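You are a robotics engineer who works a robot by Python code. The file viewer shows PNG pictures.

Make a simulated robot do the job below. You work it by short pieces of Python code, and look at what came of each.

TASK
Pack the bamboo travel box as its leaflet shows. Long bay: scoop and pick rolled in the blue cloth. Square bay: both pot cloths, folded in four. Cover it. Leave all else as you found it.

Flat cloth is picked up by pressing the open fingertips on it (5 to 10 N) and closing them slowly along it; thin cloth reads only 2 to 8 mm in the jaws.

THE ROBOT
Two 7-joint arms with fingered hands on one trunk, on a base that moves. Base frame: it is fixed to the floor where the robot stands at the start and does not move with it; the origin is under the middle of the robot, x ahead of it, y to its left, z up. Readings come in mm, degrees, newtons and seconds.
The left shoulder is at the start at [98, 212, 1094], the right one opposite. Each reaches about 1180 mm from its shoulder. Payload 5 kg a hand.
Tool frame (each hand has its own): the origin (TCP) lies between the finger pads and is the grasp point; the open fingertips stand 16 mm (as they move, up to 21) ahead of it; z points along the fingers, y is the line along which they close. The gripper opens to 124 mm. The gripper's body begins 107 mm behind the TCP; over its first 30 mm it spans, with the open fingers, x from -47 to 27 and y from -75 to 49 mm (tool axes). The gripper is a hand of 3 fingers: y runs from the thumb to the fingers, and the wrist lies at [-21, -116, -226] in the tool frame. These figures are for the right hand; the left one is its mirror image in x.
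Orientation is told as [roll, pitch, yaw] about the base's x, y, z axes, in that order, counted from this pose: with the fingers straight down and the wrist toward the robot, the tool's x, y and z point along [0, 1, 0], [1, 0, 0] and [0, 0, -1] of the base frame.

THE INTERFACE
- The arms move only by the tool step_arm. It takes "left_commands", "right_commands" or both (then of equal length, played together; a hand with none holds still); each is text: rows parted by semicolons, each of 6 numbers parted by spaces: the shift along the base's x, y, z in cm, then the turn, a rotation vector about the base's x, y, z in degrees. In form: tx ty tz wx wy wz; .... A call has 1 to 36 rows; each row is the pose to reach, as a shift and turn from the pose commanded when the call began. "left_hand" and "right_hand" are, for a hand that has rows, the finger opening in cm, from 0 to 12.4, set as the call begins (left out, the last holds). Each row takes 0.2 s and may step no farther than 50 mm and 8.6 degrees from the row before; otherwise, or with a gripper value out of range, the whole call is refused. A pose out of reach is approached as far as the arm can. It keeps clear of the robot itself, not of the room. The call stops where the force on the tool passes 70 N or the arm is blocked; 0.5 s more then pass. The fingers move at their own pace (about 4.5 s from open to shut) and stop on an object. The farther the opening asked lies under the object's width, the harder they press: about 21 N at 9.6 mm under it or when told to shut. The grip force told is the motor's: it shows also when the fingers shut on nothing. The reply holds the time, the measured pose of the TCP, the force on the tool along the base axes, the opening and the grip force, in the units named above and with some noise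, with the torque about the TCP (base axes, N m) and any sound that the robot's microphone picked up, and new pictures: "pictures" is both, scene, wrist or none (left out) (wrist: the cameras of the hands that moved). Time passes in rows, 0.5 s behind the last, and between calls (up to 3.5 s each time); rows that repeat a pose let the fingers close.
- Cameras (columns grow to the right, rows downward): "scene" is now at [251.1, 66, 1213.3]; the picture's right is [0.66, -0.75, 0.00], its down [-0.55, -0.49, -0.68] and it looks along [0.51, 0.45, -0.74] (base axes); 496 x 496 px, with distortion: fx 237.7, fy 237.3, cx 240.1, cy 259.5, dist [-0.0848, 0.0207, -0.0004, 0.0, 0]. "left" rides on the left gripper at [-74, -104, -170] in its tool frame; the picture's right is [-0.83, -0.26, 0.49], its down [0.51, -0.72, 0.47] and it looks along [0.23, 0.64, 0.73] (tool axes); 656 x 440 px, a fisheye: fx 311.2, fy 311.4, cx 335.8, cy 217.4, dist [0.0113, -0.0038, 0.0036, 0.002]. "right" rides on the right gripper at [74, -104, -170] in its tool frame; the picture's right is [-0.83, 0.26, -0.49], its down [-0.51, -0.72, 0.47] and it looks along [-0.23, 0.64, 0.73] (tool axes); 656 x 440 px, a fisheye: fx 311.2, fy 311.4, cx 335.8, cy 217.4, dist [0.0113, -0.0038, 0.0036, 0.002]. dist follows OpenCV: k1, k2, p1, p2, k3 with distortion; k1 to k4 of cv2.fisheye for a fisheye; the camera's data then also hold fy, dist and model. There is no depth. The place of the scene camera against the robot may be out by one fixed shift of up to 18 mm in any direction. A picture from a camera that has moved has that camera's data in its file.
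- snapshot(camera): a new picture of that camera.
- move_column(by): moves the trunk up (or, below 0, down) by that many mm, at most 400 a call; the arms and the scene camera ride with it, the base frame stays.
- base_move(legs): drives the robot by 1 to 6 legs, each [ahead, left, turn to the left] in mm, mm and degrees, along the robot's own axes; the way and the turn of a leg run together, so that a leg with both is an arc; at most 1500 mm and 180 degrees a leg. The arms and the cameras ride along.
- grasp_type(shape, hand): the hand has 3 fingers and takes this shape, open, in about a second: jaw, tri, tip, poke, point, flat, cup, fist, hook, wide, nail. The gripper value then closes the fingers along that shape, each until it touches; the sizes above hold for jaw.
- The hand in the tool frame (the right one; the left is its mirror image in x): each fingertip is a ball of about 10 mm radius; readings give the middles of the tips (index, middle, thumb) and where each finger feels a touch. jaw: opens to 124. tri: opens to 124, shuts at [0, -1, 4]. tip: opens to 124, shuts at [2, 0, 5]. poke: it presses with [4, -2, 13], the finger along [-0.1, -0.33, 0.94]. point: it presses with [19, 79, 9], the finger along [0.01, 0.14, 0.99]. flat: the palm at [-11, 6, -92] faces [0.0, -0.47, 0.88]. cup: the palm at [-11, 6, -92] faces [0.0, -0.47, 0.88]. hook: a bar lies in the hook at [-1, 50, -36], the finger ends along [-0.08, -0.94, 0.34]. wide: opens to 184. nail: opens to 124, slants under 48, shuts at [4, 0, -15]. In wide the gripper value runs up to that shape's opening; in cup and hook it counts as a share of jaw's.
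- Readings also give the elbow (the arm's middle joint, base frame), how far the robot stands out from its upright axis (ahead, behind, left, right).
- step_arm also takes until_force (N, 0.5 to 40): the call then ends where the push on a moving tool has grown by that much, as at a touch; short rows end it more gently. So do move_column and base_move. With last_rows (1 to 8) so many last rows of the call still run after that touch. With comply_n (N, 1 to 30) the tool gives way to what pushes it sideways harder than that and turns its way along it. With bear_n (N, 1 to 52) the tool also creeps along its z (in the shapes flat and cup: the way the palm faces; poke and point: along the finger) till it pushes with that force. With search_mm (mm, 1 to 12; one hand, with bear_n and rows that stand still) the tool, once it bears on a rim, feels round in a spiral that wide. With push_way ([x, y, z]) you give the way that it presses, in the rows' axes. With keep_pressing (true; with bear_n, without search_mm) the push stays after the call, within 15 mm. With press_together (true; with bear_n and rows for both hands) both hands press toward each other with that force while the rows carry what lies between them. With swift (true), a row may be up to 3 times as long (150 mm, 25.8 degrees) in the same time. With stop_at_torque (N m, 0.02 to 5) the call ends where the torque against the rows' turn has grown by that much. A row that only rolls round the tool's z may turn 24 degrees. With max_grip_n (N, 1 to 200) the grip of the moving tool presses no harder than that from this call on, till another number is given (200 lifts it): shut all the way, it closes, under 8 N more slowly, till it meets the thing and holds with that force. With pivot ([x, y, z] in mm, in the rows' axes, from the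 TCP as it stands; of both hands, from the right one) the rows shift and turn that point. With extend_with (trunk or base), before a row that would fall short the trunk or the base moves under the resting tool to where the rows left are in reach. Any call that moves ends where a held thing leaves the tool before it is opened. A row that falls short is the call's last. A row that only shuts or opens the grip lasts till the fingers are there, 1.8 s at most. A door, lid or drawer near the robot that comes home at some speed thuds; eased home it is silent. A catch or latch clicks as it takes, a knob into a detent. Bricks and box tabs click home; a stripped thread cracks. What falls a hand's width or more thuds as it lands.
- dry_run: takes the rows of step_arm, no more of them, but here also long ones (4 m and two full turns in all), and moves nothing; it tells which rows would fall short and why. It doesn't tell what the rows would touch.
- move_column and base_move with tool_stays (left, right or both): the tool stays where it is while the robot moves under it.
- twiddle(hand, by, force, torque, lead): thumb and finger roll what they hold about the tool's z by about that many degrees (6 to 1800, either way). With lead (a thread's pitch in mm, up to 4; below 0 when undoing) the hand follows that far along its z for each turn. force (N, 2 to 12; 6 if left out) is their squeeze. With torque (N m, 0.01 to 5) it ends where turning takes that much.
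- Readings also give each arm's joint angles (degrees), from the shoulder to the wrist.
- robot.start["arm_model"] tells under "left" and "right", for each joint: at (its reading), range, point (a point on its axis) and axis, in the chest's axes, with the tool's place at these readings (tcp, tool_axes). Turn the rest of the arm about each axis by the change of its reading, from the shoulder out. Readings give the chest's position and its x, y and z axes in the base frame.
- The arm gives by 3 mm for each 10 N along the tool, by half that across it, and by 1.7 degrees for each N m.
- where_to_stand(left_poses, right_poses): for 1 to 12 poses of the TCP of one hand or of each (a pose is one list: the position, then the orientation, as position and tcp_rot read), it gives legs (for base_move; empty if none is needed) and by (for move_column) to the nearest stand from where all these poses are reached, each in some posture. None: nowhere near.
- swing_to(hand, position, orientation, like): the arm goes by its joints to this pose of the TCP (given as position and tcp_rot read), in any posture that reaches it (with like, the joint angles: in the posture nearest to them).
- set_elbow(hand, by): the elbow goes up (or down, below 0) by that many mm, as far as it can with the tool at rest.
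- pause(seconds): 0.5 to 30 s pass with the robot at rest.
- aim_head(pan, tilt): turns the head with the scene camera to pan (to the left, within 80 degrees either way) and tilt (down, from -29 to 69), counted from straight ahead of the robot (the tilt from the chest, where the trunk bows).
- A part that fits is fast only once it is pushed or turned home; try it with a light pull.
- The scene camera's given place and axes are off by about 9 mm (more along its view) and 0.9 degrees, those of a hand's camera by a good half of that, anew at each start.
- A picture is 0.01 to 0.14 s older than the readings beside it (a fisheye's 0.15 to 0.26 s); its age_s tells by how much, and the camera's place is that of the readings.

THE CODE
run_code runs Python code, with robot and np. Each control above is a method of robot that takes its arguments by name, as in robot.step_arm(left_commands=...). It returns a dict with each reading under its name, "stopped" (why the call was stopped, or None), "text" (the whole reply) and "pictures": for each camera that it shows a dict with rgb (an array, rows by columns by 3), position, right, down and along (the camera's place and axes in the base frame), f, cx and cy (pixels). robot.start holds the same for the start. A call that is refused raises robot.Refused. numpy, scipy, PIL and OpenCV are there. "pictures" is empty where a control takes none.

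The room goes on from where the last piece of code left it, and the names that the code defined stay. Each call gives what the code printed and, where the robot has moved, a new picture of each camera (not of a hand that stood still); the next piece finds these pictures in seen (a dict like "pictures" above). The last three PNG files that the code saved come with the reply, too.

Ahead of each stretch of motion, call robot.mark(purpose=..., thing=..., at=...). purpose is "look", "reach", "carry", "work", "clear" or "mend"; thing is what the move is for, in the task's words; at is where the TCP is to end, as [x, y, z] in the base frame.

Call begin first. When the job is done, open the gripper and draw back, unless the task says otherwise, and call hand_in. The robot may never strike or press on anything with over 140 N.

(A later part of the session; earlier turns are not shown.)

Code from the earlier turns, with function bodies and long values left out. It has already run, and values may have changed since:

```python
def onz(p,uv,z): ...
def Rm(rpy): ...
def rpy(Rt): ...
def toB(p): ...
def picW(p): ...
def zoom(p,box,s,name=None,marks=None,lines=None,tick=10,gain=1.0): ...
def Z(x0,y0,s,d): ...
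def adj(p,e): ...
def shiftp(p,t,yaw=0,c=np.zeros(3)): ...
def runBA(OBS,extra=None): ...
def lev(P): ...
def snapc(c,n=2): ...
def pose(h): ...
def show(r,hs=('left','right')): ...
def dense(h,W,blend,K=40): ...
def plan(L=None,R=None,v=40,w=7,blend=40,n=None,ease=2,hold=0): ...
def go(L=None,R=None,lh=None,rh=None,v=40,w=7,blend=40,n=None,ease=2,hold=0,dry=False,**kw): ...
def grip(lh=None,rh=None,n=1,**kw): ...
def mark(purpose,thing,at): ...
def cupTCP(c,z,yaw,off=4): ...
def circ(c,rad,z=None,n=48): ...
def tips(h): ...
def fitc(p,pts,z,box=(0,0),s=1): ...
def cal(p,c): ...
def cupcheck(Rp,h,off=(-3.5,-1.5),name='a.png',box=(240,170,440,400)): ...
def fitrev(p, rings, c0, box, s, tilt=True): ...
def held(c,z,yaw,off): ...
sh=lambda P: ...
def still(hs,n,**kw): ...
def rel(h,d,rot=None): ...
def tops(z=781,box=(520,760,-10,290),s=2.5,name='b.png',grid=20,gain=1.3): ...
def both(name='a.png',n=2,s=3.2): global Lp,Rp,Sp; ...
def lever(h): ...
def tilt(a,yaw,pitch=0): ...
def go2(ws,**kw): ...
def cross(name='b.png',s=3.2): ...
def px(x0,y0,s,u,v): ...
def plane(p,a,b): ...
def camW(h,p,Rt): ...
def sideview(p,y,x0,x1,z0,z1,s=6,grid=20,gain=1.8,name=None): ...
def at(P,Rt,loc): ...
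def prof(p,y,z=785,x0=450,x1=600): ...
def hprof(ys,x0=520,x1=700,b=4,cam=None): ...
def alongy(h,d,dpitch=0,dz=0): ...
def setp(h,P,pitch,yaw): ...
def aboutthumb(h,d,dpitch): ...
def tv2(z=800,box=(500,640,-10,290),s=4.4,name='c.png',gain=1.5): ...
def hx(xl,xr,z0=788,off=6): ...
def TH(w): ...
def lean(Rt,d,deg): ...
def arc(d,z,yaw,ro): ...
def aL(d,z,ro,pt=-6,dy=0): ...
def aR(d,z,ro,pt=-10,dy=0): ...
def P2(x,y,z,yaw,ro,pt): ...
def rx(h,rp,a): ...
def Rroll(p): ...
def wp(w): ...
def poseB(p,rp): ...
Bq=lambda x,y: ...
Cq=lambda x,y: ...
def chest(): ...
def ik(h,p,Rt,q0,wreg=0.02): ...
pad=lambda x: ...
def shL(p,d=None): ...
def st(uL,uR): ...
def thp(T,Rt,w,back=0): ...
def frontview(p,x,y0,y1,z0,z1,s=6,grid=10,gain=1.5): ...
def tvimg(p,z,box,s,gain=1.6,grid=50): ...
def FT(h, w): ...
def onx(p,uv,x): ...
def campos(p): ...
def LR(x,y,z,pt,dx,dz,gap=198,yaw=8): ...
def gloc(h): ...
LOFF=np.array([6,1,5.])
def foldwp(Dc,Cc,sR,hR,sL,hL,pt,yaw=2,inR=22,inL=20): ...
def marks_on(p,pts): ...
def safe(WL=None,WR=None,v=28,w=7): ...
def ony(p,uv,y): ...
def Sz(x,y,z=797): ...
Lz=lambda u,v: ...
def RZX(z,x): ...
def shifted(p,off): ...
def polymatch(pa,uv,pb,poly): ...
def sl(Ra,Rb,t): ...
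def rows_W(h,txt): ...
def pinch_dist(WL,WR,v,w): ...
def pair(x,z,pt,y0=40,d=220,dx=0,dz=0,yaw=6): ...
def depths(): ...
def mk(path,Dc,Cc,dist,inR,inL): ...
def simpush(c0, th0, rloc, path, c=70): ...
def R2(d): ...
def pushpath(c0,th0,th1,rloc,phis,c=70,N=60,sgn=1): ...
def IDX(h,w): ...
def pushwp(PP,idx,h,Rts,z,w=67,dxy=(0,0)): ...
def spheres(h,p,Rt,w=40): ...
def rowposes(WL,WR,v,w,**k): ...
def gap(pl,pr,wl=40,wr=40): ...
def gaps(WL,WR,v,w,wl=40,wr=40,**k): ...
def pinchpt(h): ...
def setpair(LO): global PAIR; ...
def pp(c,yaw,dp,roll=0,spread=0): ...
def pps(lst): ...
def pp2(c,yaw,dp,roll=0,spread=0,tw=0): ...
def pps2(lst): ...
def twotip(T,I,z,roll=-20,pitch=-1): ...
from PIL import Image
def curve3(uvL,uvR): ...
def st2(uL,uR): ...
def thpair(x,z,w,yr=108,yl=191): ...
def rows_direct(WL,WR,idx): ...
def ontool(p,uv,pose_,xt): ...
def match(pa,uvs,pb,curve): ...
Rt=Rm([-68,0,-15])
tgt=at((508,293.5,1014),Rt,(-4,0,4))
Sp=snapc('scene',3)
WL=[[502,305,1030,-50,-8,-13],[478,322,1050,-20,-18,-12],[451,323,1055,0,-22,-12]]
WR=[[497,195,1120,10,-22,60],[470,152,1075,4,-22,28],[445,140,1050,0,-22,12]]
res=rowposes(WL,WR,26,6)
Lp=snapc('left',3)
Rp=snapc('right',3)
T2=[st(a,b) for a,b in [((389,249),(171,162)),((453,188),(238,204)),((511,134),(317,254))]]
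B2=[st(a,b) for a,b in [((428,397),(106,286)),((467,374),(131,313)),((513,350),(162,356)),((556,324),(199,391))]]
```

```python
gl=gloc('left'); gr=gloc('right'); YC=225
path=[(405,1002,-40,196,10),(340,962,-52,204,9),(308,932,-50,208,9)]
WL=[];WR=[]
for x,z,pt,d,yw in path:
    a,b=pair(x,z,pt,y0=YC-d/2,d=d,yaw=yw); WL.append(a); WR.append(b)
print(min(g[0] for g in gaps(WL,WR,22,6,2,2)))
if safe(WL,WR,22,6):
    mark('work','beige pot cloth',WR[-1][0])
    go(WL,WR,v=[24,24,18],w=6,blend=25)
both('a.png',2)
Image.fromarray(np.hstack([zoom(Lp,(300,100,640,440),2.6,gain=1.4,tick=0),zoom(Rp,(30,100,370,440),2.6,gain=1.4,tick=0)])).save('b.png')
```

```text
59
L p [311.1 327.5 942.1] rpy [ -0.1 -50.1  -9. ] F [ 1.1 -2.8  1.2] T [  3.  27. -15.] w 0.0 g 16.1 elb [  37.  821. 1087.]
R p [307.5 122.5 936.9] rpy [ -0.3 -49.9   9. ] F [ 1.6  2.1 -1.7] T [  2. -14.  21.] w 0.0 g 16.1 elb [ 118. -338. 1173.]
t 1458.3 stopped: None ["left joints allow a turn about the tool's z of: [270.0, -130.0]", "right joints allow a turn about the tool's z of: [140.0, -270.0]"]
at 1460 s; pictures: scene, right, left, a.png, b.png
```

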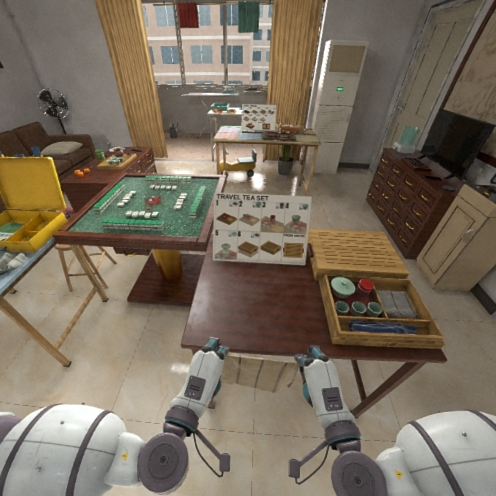

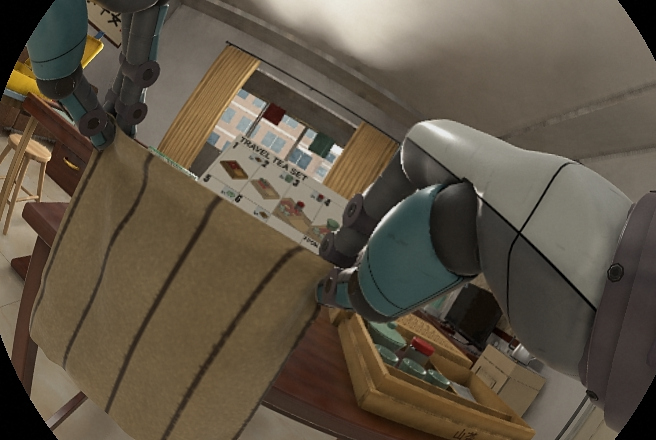

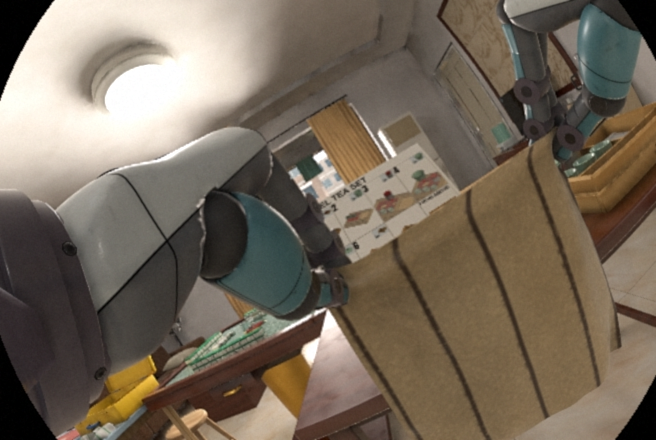

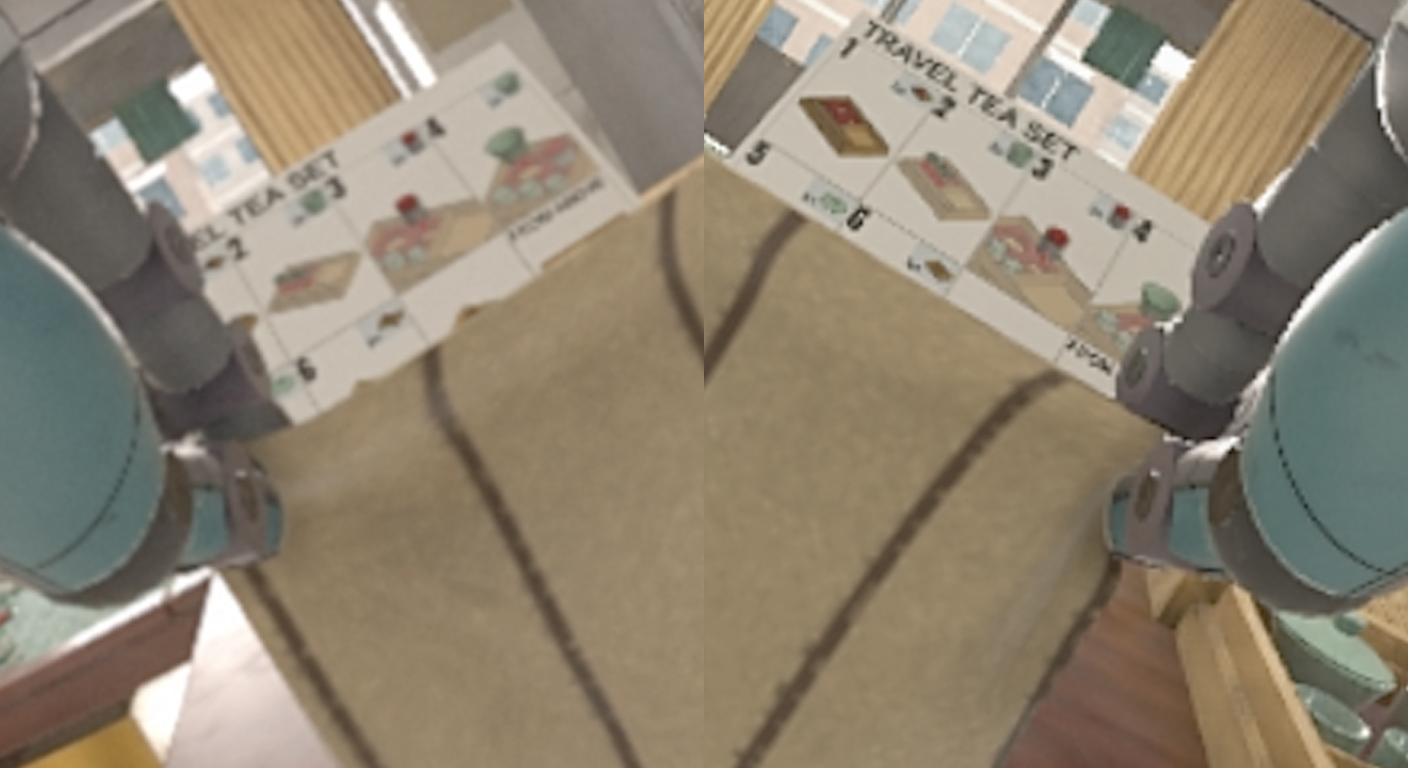

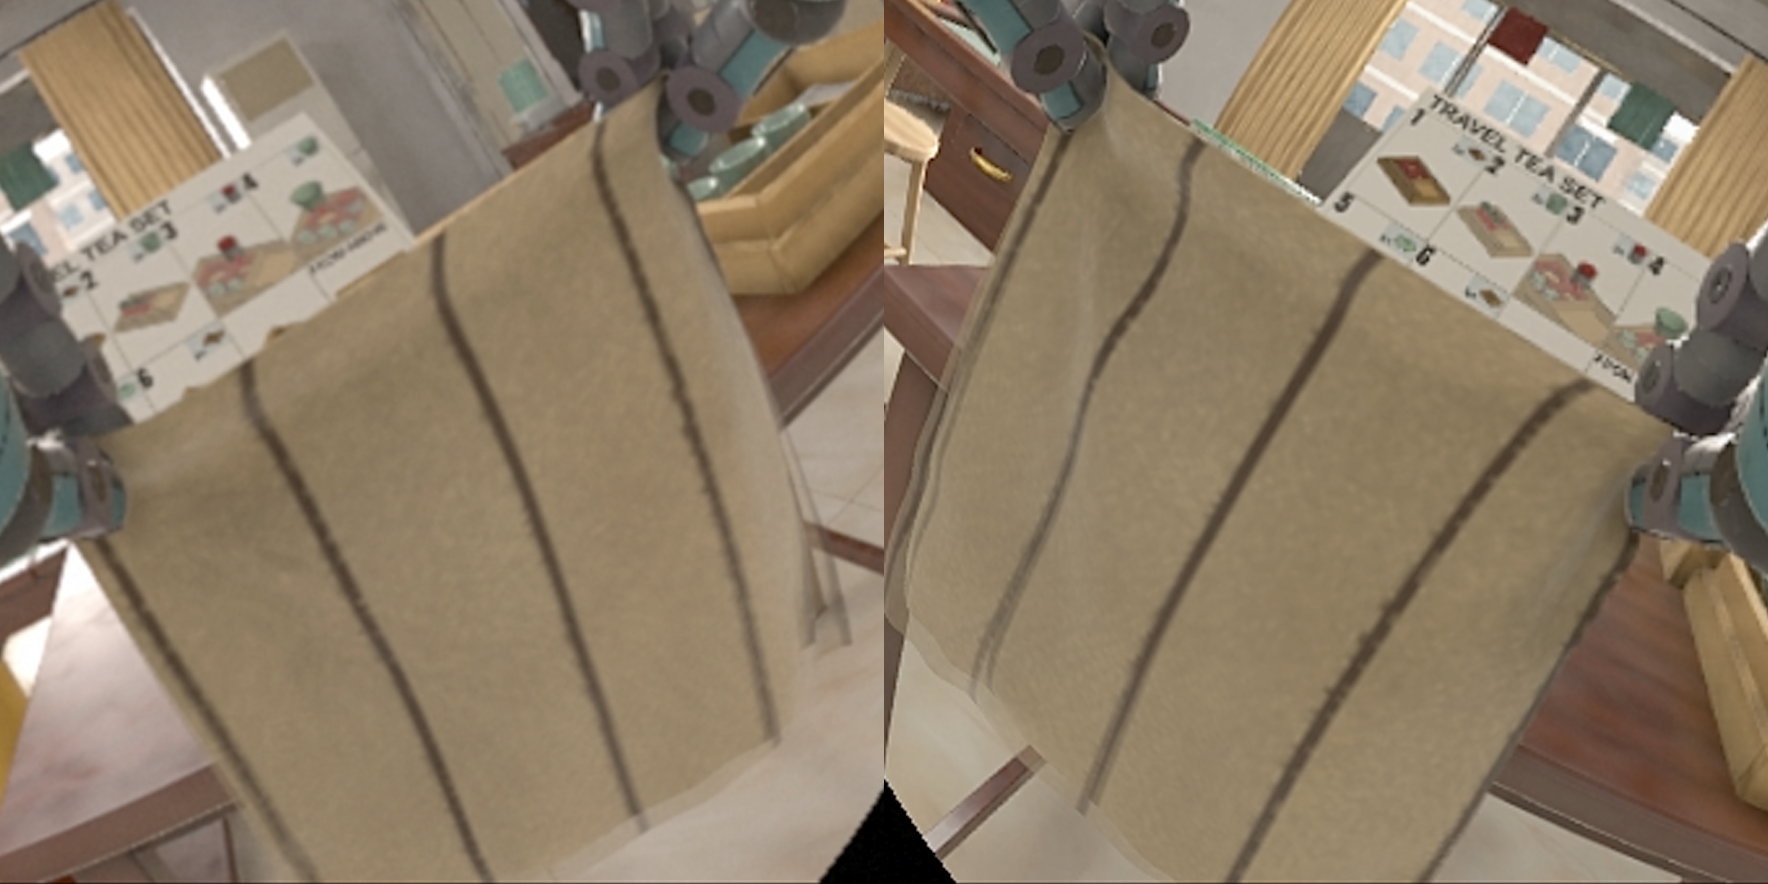

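```python
path=[(335,900,-42,206,9),(395,875,-28,205,8),(480,866,-14,205,8),(570,866,-4,204,8),(598,874,0,204,8)]
WL=[];WR=[]
for x,z,pt,d,yw in path:
    a,b=pair(x,z,pt,y0=YC-d/2,d=d,yaw=yw); WL.append(a); WR.append(b)
if safe(WL,WR,22,6):
    mark('work','beige pot cloth',WR[-1][0])
    go(WL,WR,v=[18,18,20,20,16],w=6,blend=25)
both('a.png',4)
Sq=shifted(Sp,np.array([6.,0,0]))
Image.fromarray(np.hstack([tvimg(shL(Lp),781,(370,640,80,380),2.6,gain=1.3,grid=20),tvimg(Rp,781,(370,640,80,380),2.6,gain=1.3,grid=20)])).save('b.png')
Image.fromarray(tvimg(Sq,781,(370,640,80,380),3,gain=1.3,grid=20)).save('s.png')
```

```text
L p [607.1 326.  884.1] rpy [ 0.4 -0.1 -7.9] F [ 0.9 -2.1 -0.2] T [-5. 10.  1.] w 0.0 g 16.3 elb [ 246.  723. 1172.]
R p [602.3 124.2 877.7] rpy [ 0.3 -0.3  7.7] F [ 0.8  3.1 -0.6] T [-18.   9.  -3.] w 0.0 g 15.9 elb [ 279. -246. 1306.]
t 1464.6 stopped: None ["left joints allow a turn about the tool's z of: [200.0, -130.0]", "right joints allow a turn about the tool's z of: [130.0, -30.0]"]
at 1465 s; pictures: scene, right, left, a.png, b.png, s.png
```

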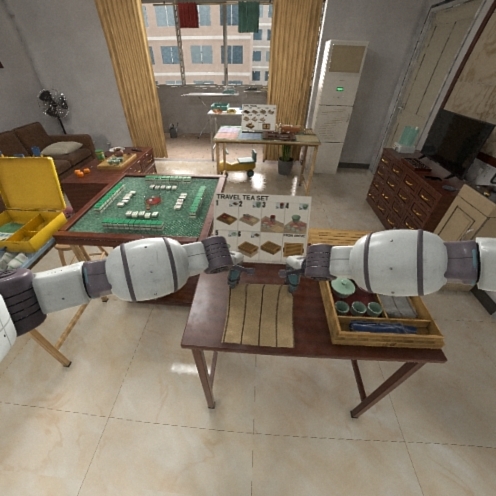

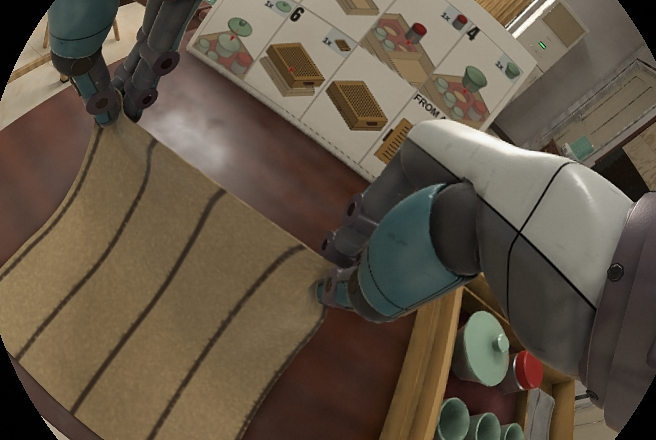

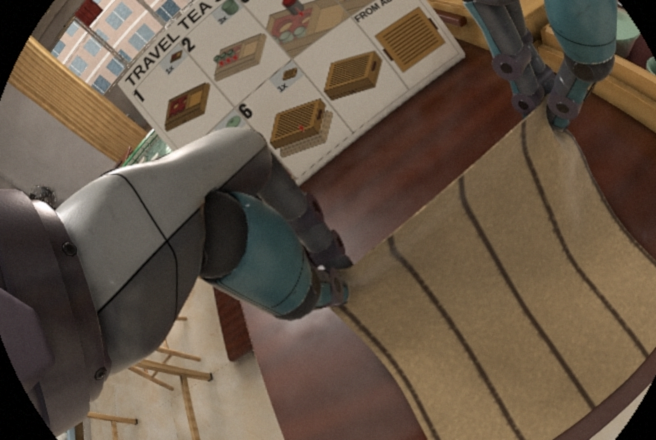

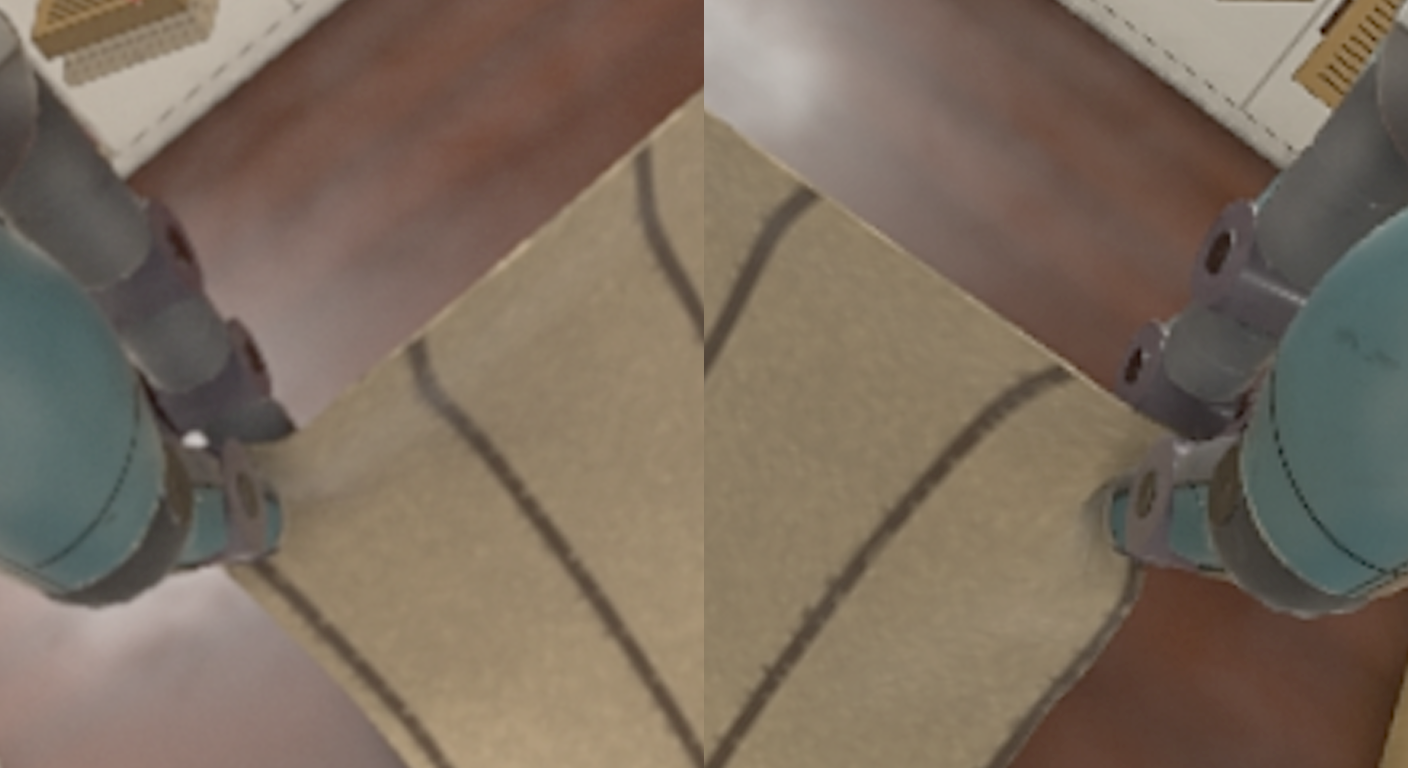

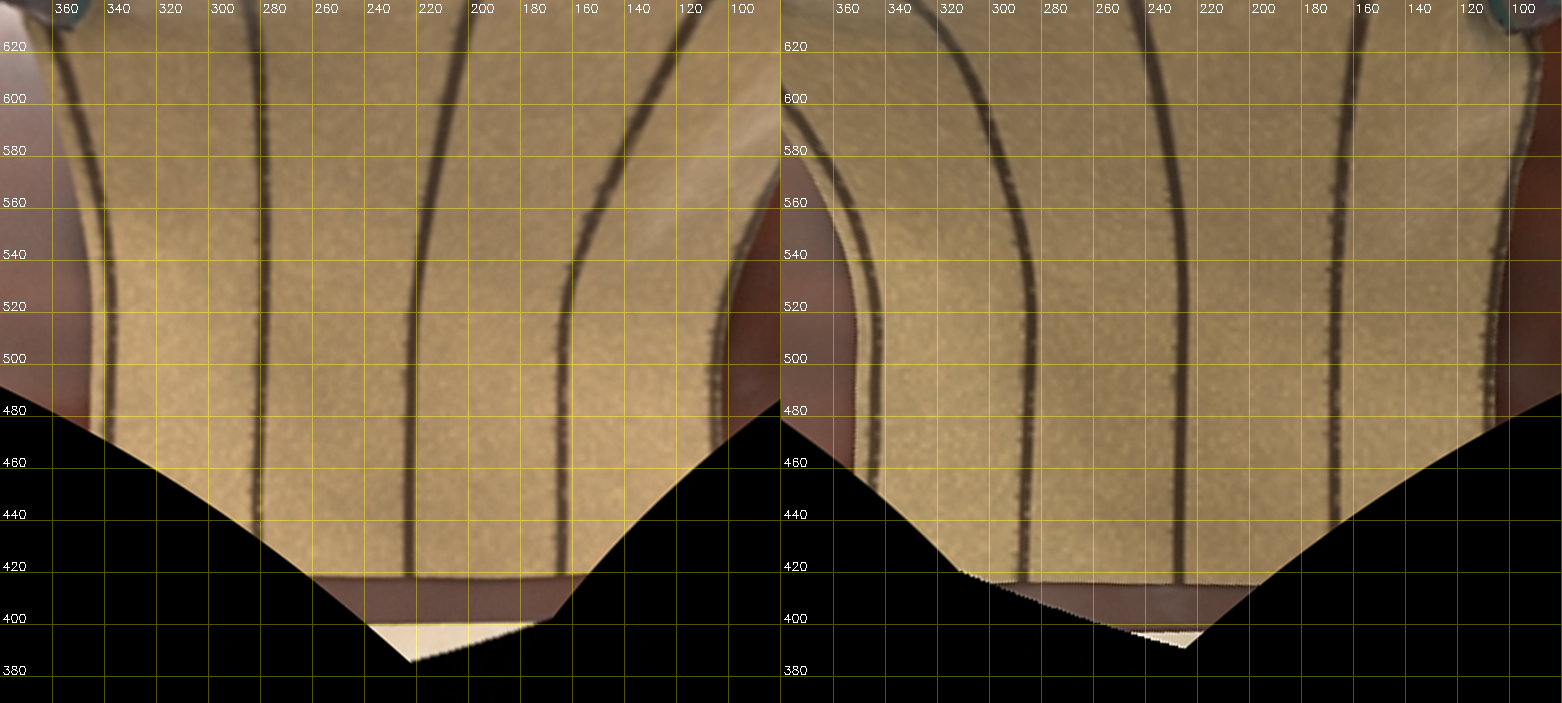

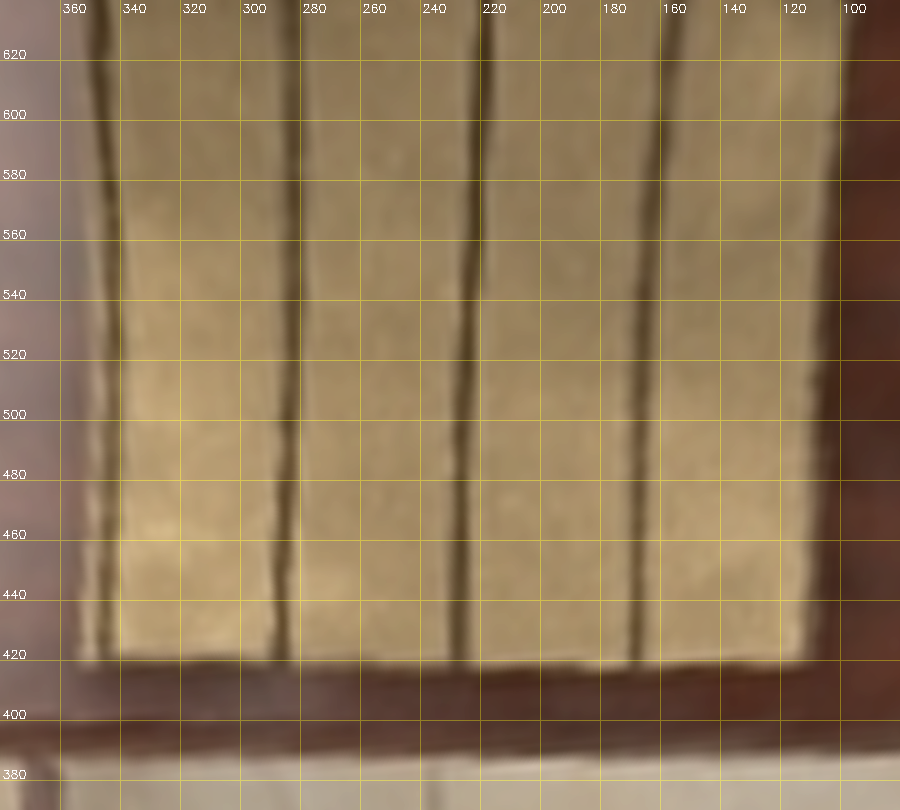

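```python
T2=[st(a,b) for a,b in [((390,238),(156,139)),((462,176),(223,190)),((525,121),(304,247))]]
for x_ in T2: print(x_)
print(pinchpt('left')-LOFF,pinchpt('right'))
print([onz(Rp,uv,781).round(1) for uv in [(72,414),(17,361)]],[onz(shL(Lp),uv,781).round(1) for uv in [(594,409),(647,356)]])
```

```text
(array([587. , 273.9, 893.4]), array([1., 1.]))
(array([586.5, 216.7, 897.6]), array([0.3, 0.3]))
(array([588.8, 158.1, 897.3]), array([0.6, 0.6]))
[599.2 327.5 873.8] [598.7 122.4 873.1]
[array([415.5, 226.1, 781. ]), array([416.1, 285.7, 781. ])] [array([417.3, 222.9, 781. ]), array([419.2, 164.3, 781. ])]
at 1465 s; pictures: none, as the robot has not moved
```

```python
gl=gloc('left'); gr=gloc('right')
Dc=(417,106); Cc=(417.5,349)
path=[(150,93,150,93,-6,8),(116,89,116,89,-14,8),(83,74,83,74,-25,8),(57,52,57,52,-36,8),(42,40,42,40,-43,8)]
WL,WR=mk(path,Dc,Cc,203,25,14)
print(min(g[0] for g in gaps(WL,WR,14,5,2,2)))
if safe(WL,WR,14,5):
    mark('work','beige pot cloth',WR[-1][0])
    go(WL,WR,v=14,w=5,blend=15)
both('a.png',3)
Sq=shifted(Sp,np.array([6.,0,0]))
Image.fromarray(np.hstack([zoom(Lp,(260,60,656,440),2.2,gain=1.4,tick=20),zoom(Rp,(0,60,396,440),2.2,gain=1.4,tick=20)])).save('b.png')
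Image.fromarray(tvimg(Sq,781,(370,640,80,380),3,gain=1.3,grid=20)).save('s.png')
```

```text
35
L p [462.3 333.1 830.3] rpy [ -0.3 -42.6  -7.9] F [ 1.1 -0.8  1.1] T [  3.  27. -13.] w 0.0 g 16.5 elb [  80.  779. 1063.]
R p [457.7 132.4 826.3] rpy [ -0.5 -42.7   8.4] F [ 1.4  0.2 -1.1] T [ 5. -5. 22.] w 0.0 g 16.0 elb [ 173. -289. 1156.]
t 1468.4 stopped: None ["left joints allow a turn about the tool's z of: [120.0, -190.0]", "right joints allow a turn about the tool's z of: [190.0, -110.0]"]
at 1468 s; pictures: scene, right, left, a.png, b.png, s.png
```

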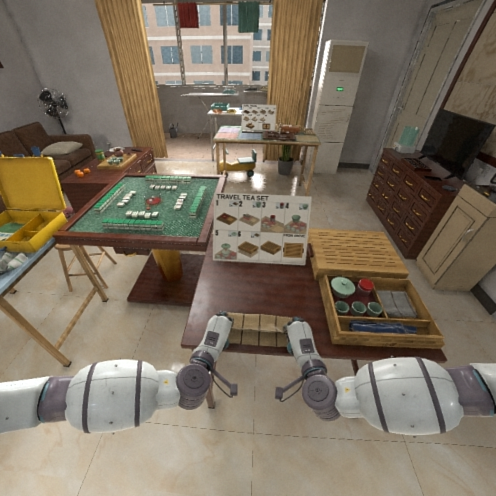

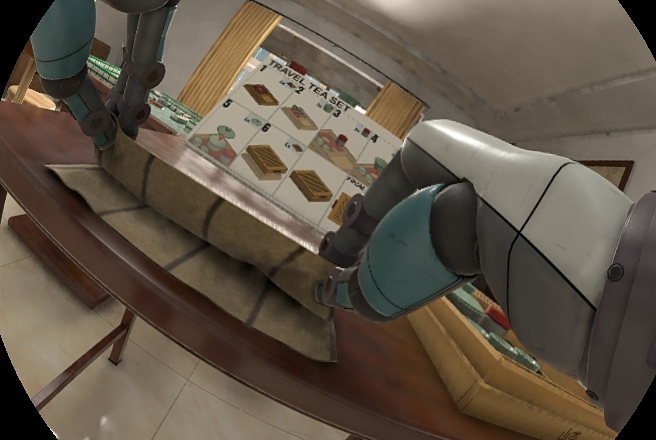

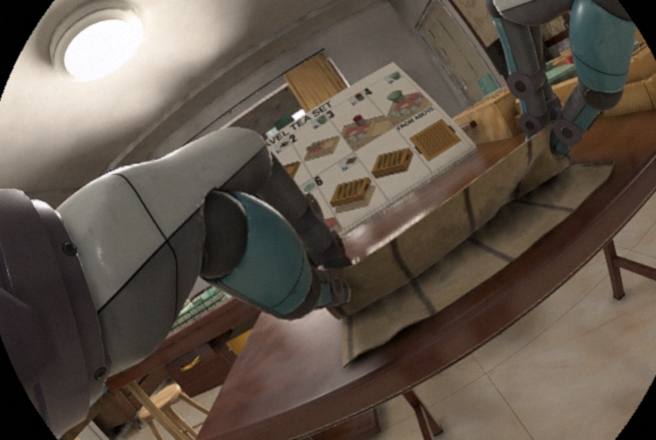

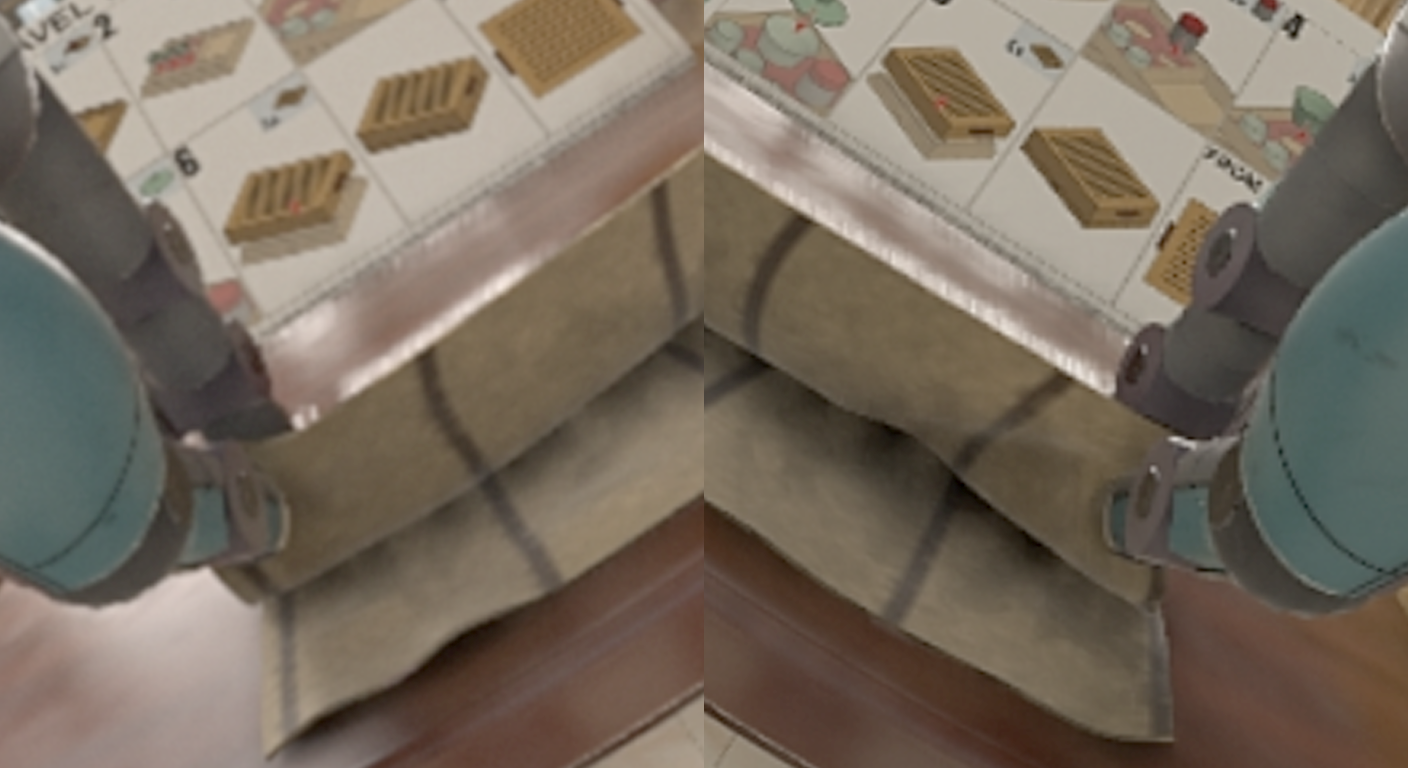

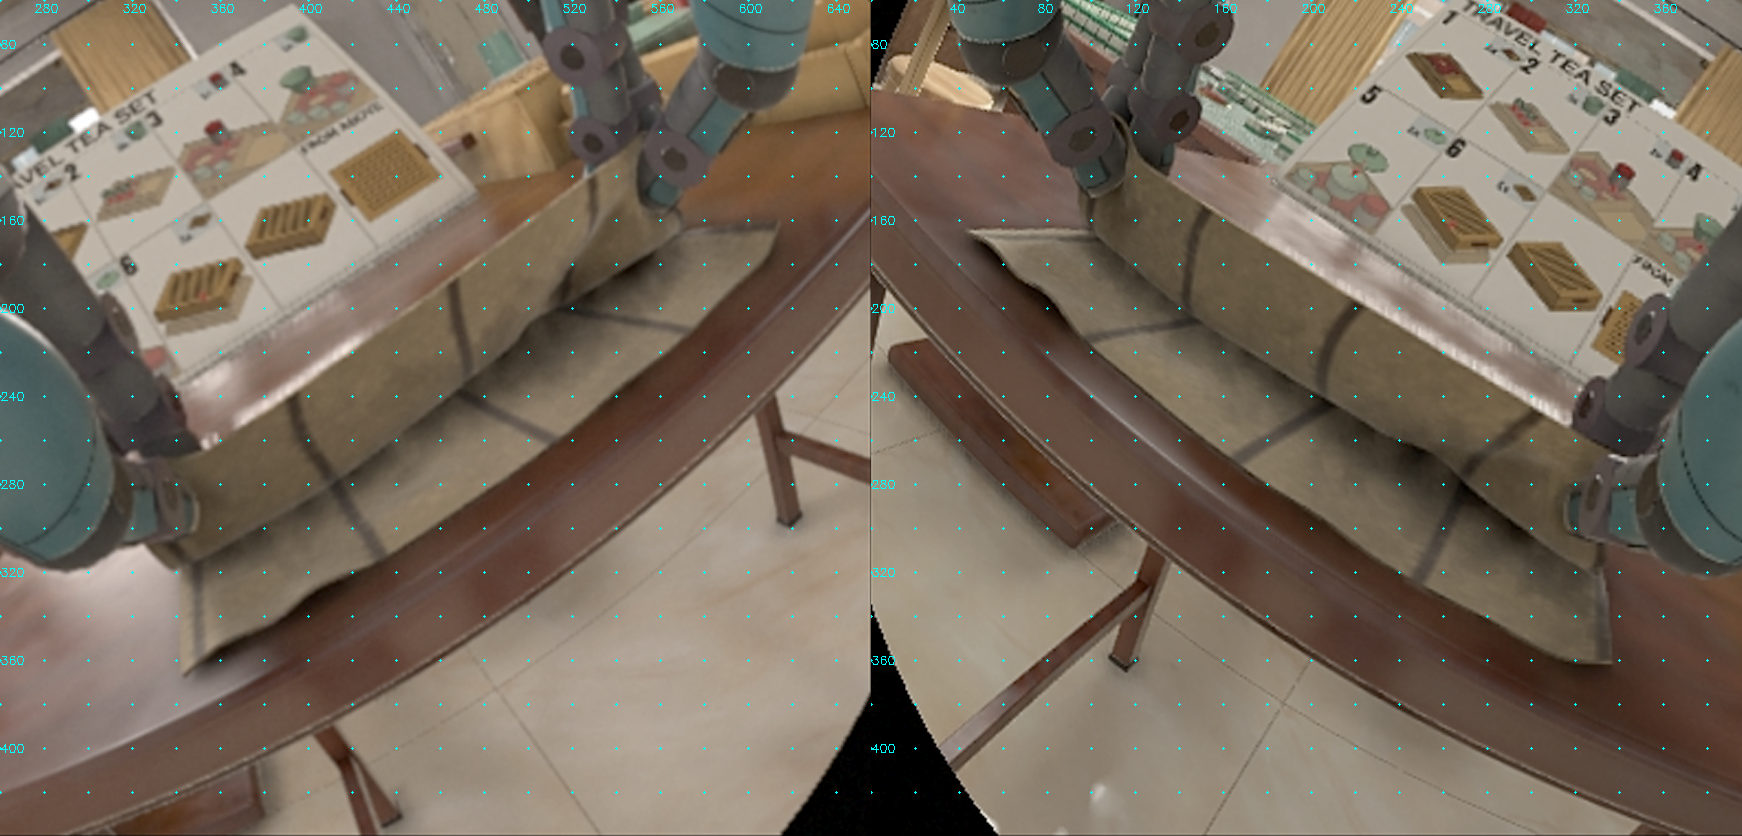

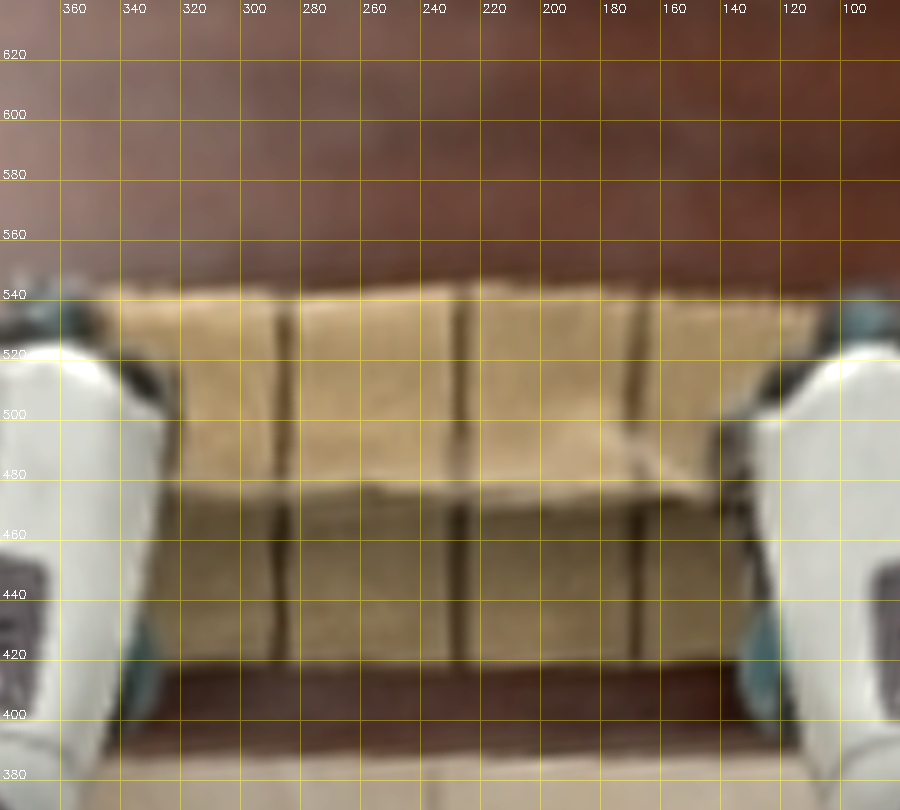

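```python
import inspect
print(pose('left')[0],rpy(pose('left')[1]),pose('right')[0],rpy(pose('right')[1]))
both('a.png',2)
```

```text
[462.3 333.1 830.3] [ -0.3 -42.6  -7.9] [457.7 132.4 826.3] [ -0.5 -42.7   8.4]
at 1468 s; pictures: a.png
```

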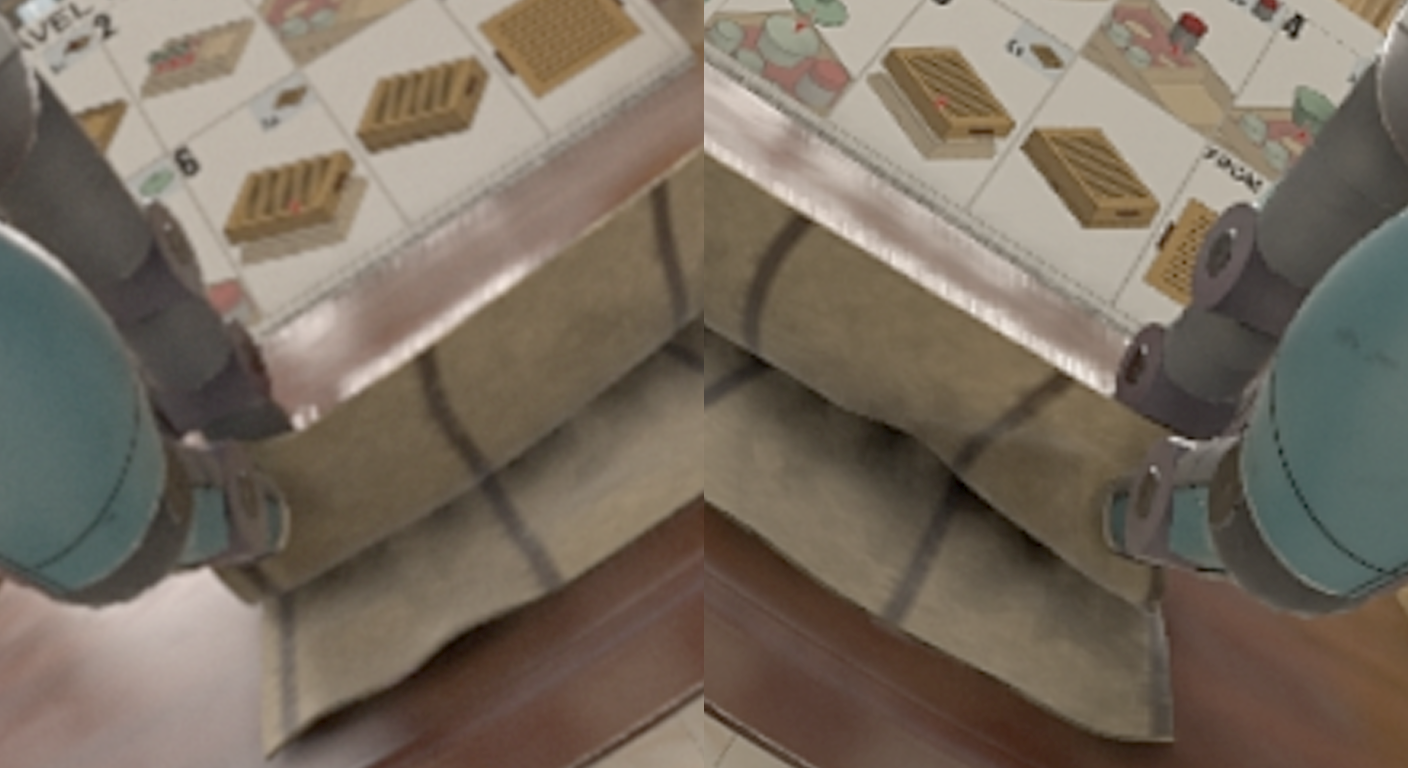

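```python
print(Dc,Cc,gl,gr)
WL,WR=mk([(35,33,35,33,-48,8),(31,27,31,27,-52,8)],Dc,Cc,203,25,14)
print([w[0].round() for w in WL],[w[0].round() for w in WR])
if safe(WL,WR,8,7):
    mark('work','beige pot cloth',WR[-1][0])
    r=go(WL,WR,v=8)
both('a.png',2)
Image.fromarray(tvimg(Sp,783,(380,620,60,400),3)).save('b.png')
```

```text
(417, 106) (417.5, 349) [ 2.1 -2.2  5.3] [-1.3 -3.8  4.6]
[array([456., 334., 823.]), array([451., 334., 817.])] [array([451., 133., 819.]), array([447., 133., 813.])]
L p [451.2 333.7 817. ] rpy [  0.1 -52.   -8.2] F [ 0.9 -1.3  1.2] T [  3.  26. -15.] w 0.0 g 15.6 elb [  62.  768. 1043.]
R p [447.6 132.3 814. ] rpy [  0.4 -51.8   7.7] F [ 1.1  0.4 -1.4] T [  4. -15.  26.] w 0.0 g 15.8 elb [ 164. -275. 1128.]
t 1470.7 stopped: None ["left joints allow a turn about the tool's z of: [310.0, -160.0]", "right joints allow a turn about the tool's z of: [160.0, -120.0]"]
at 1471 s; pictures: scene, right, left, a.png, b.png
```

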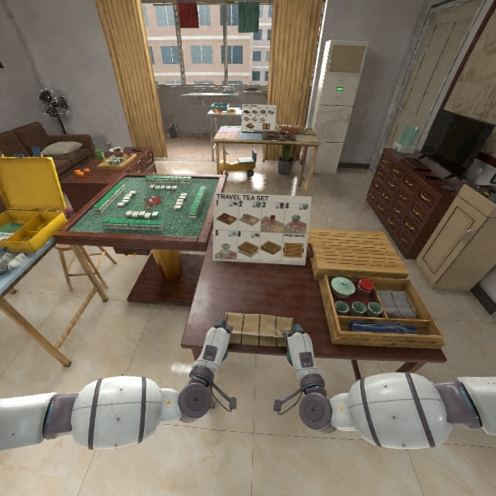

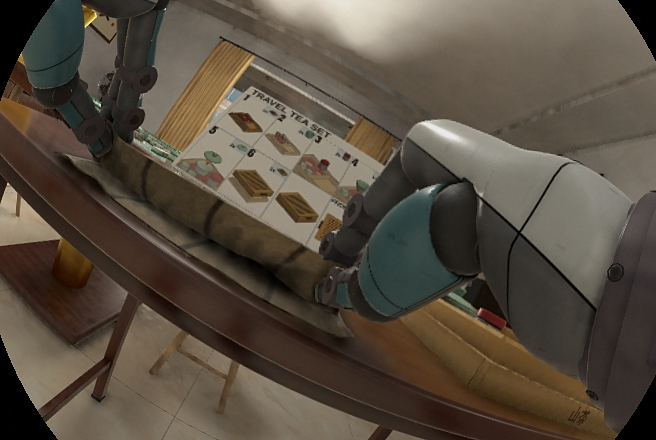

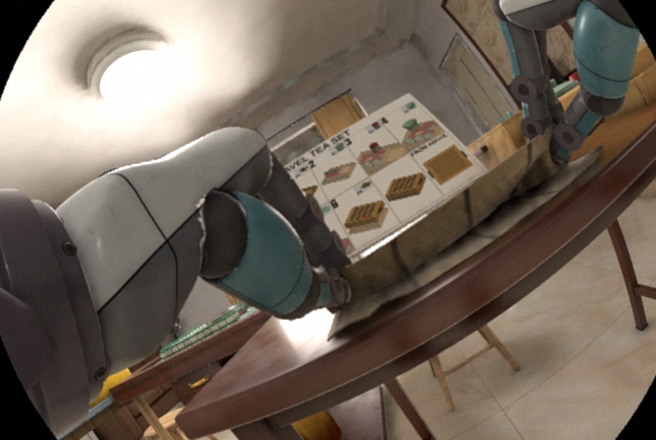

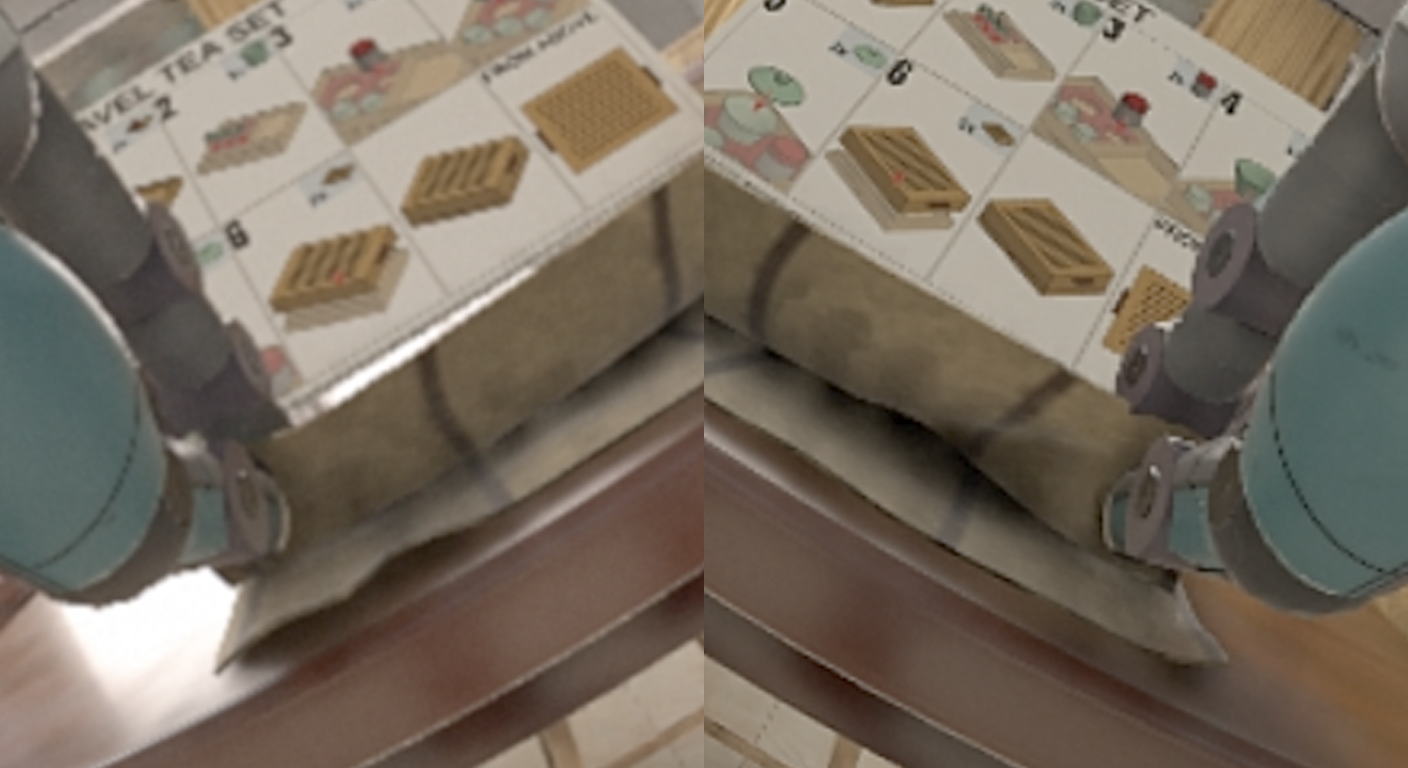

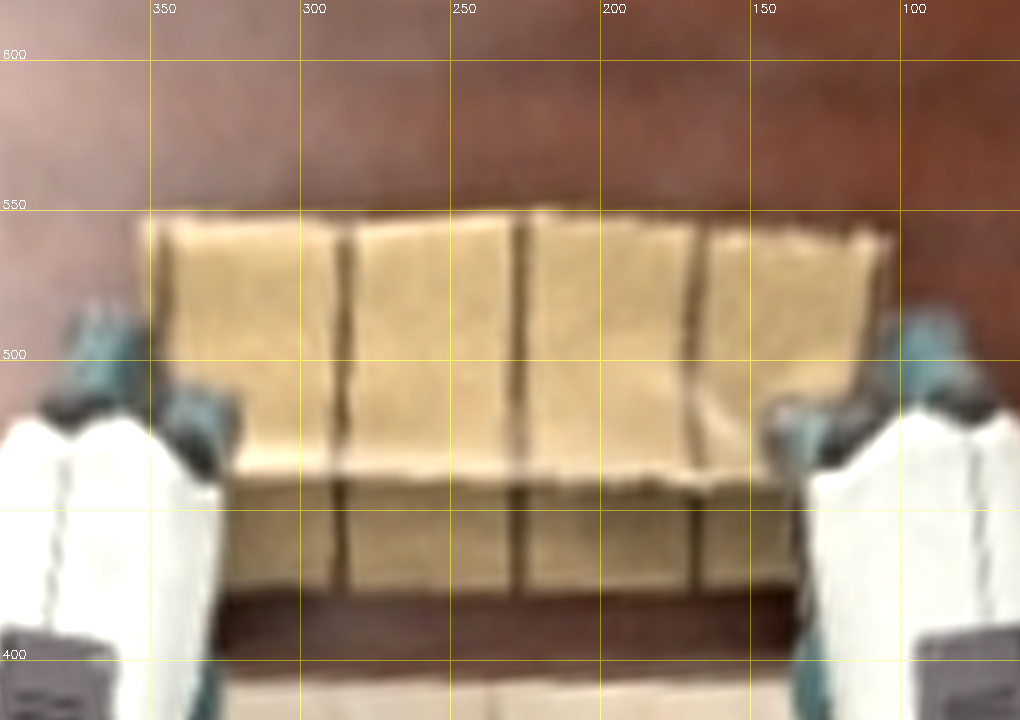

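```python
pl,Rl_=pose('left'); pr,Rr_=pose('right')
mark('clear','beige pot cloth',[370,110,880])
r=go([(pl+[1,0,5],Rl_)],[(pr+[1,0,5],Rr_)],lh=18,rh=18,n=3,hold=1)
both('a.png',2)
```

```text
L p [452.3 334.6 821.8] rpy [  0.1 -52.   -8.2] F [1.2 0.2 0.9] T [  3.  22. -15.] w 18.8 g 0.0 elb [  62.  771. 1045.]
R p [448.7 132.6 818.4] rpy [  0.4 -51.8   7.7] F [ 1.4 -0.9 -1.3] T [  6. -16.  27.] w 18.1 g 0.1 elb [ 164. -278. 1130.]
t 1471.7 stopped: None ["left joints allow a turn about the tool's z of: [310.0, -160.0]", "right joints allow a turn about the tool's z of: [160.0, -120.0]"]
at 1472 s; pictures: scene, right, left, a.png
```

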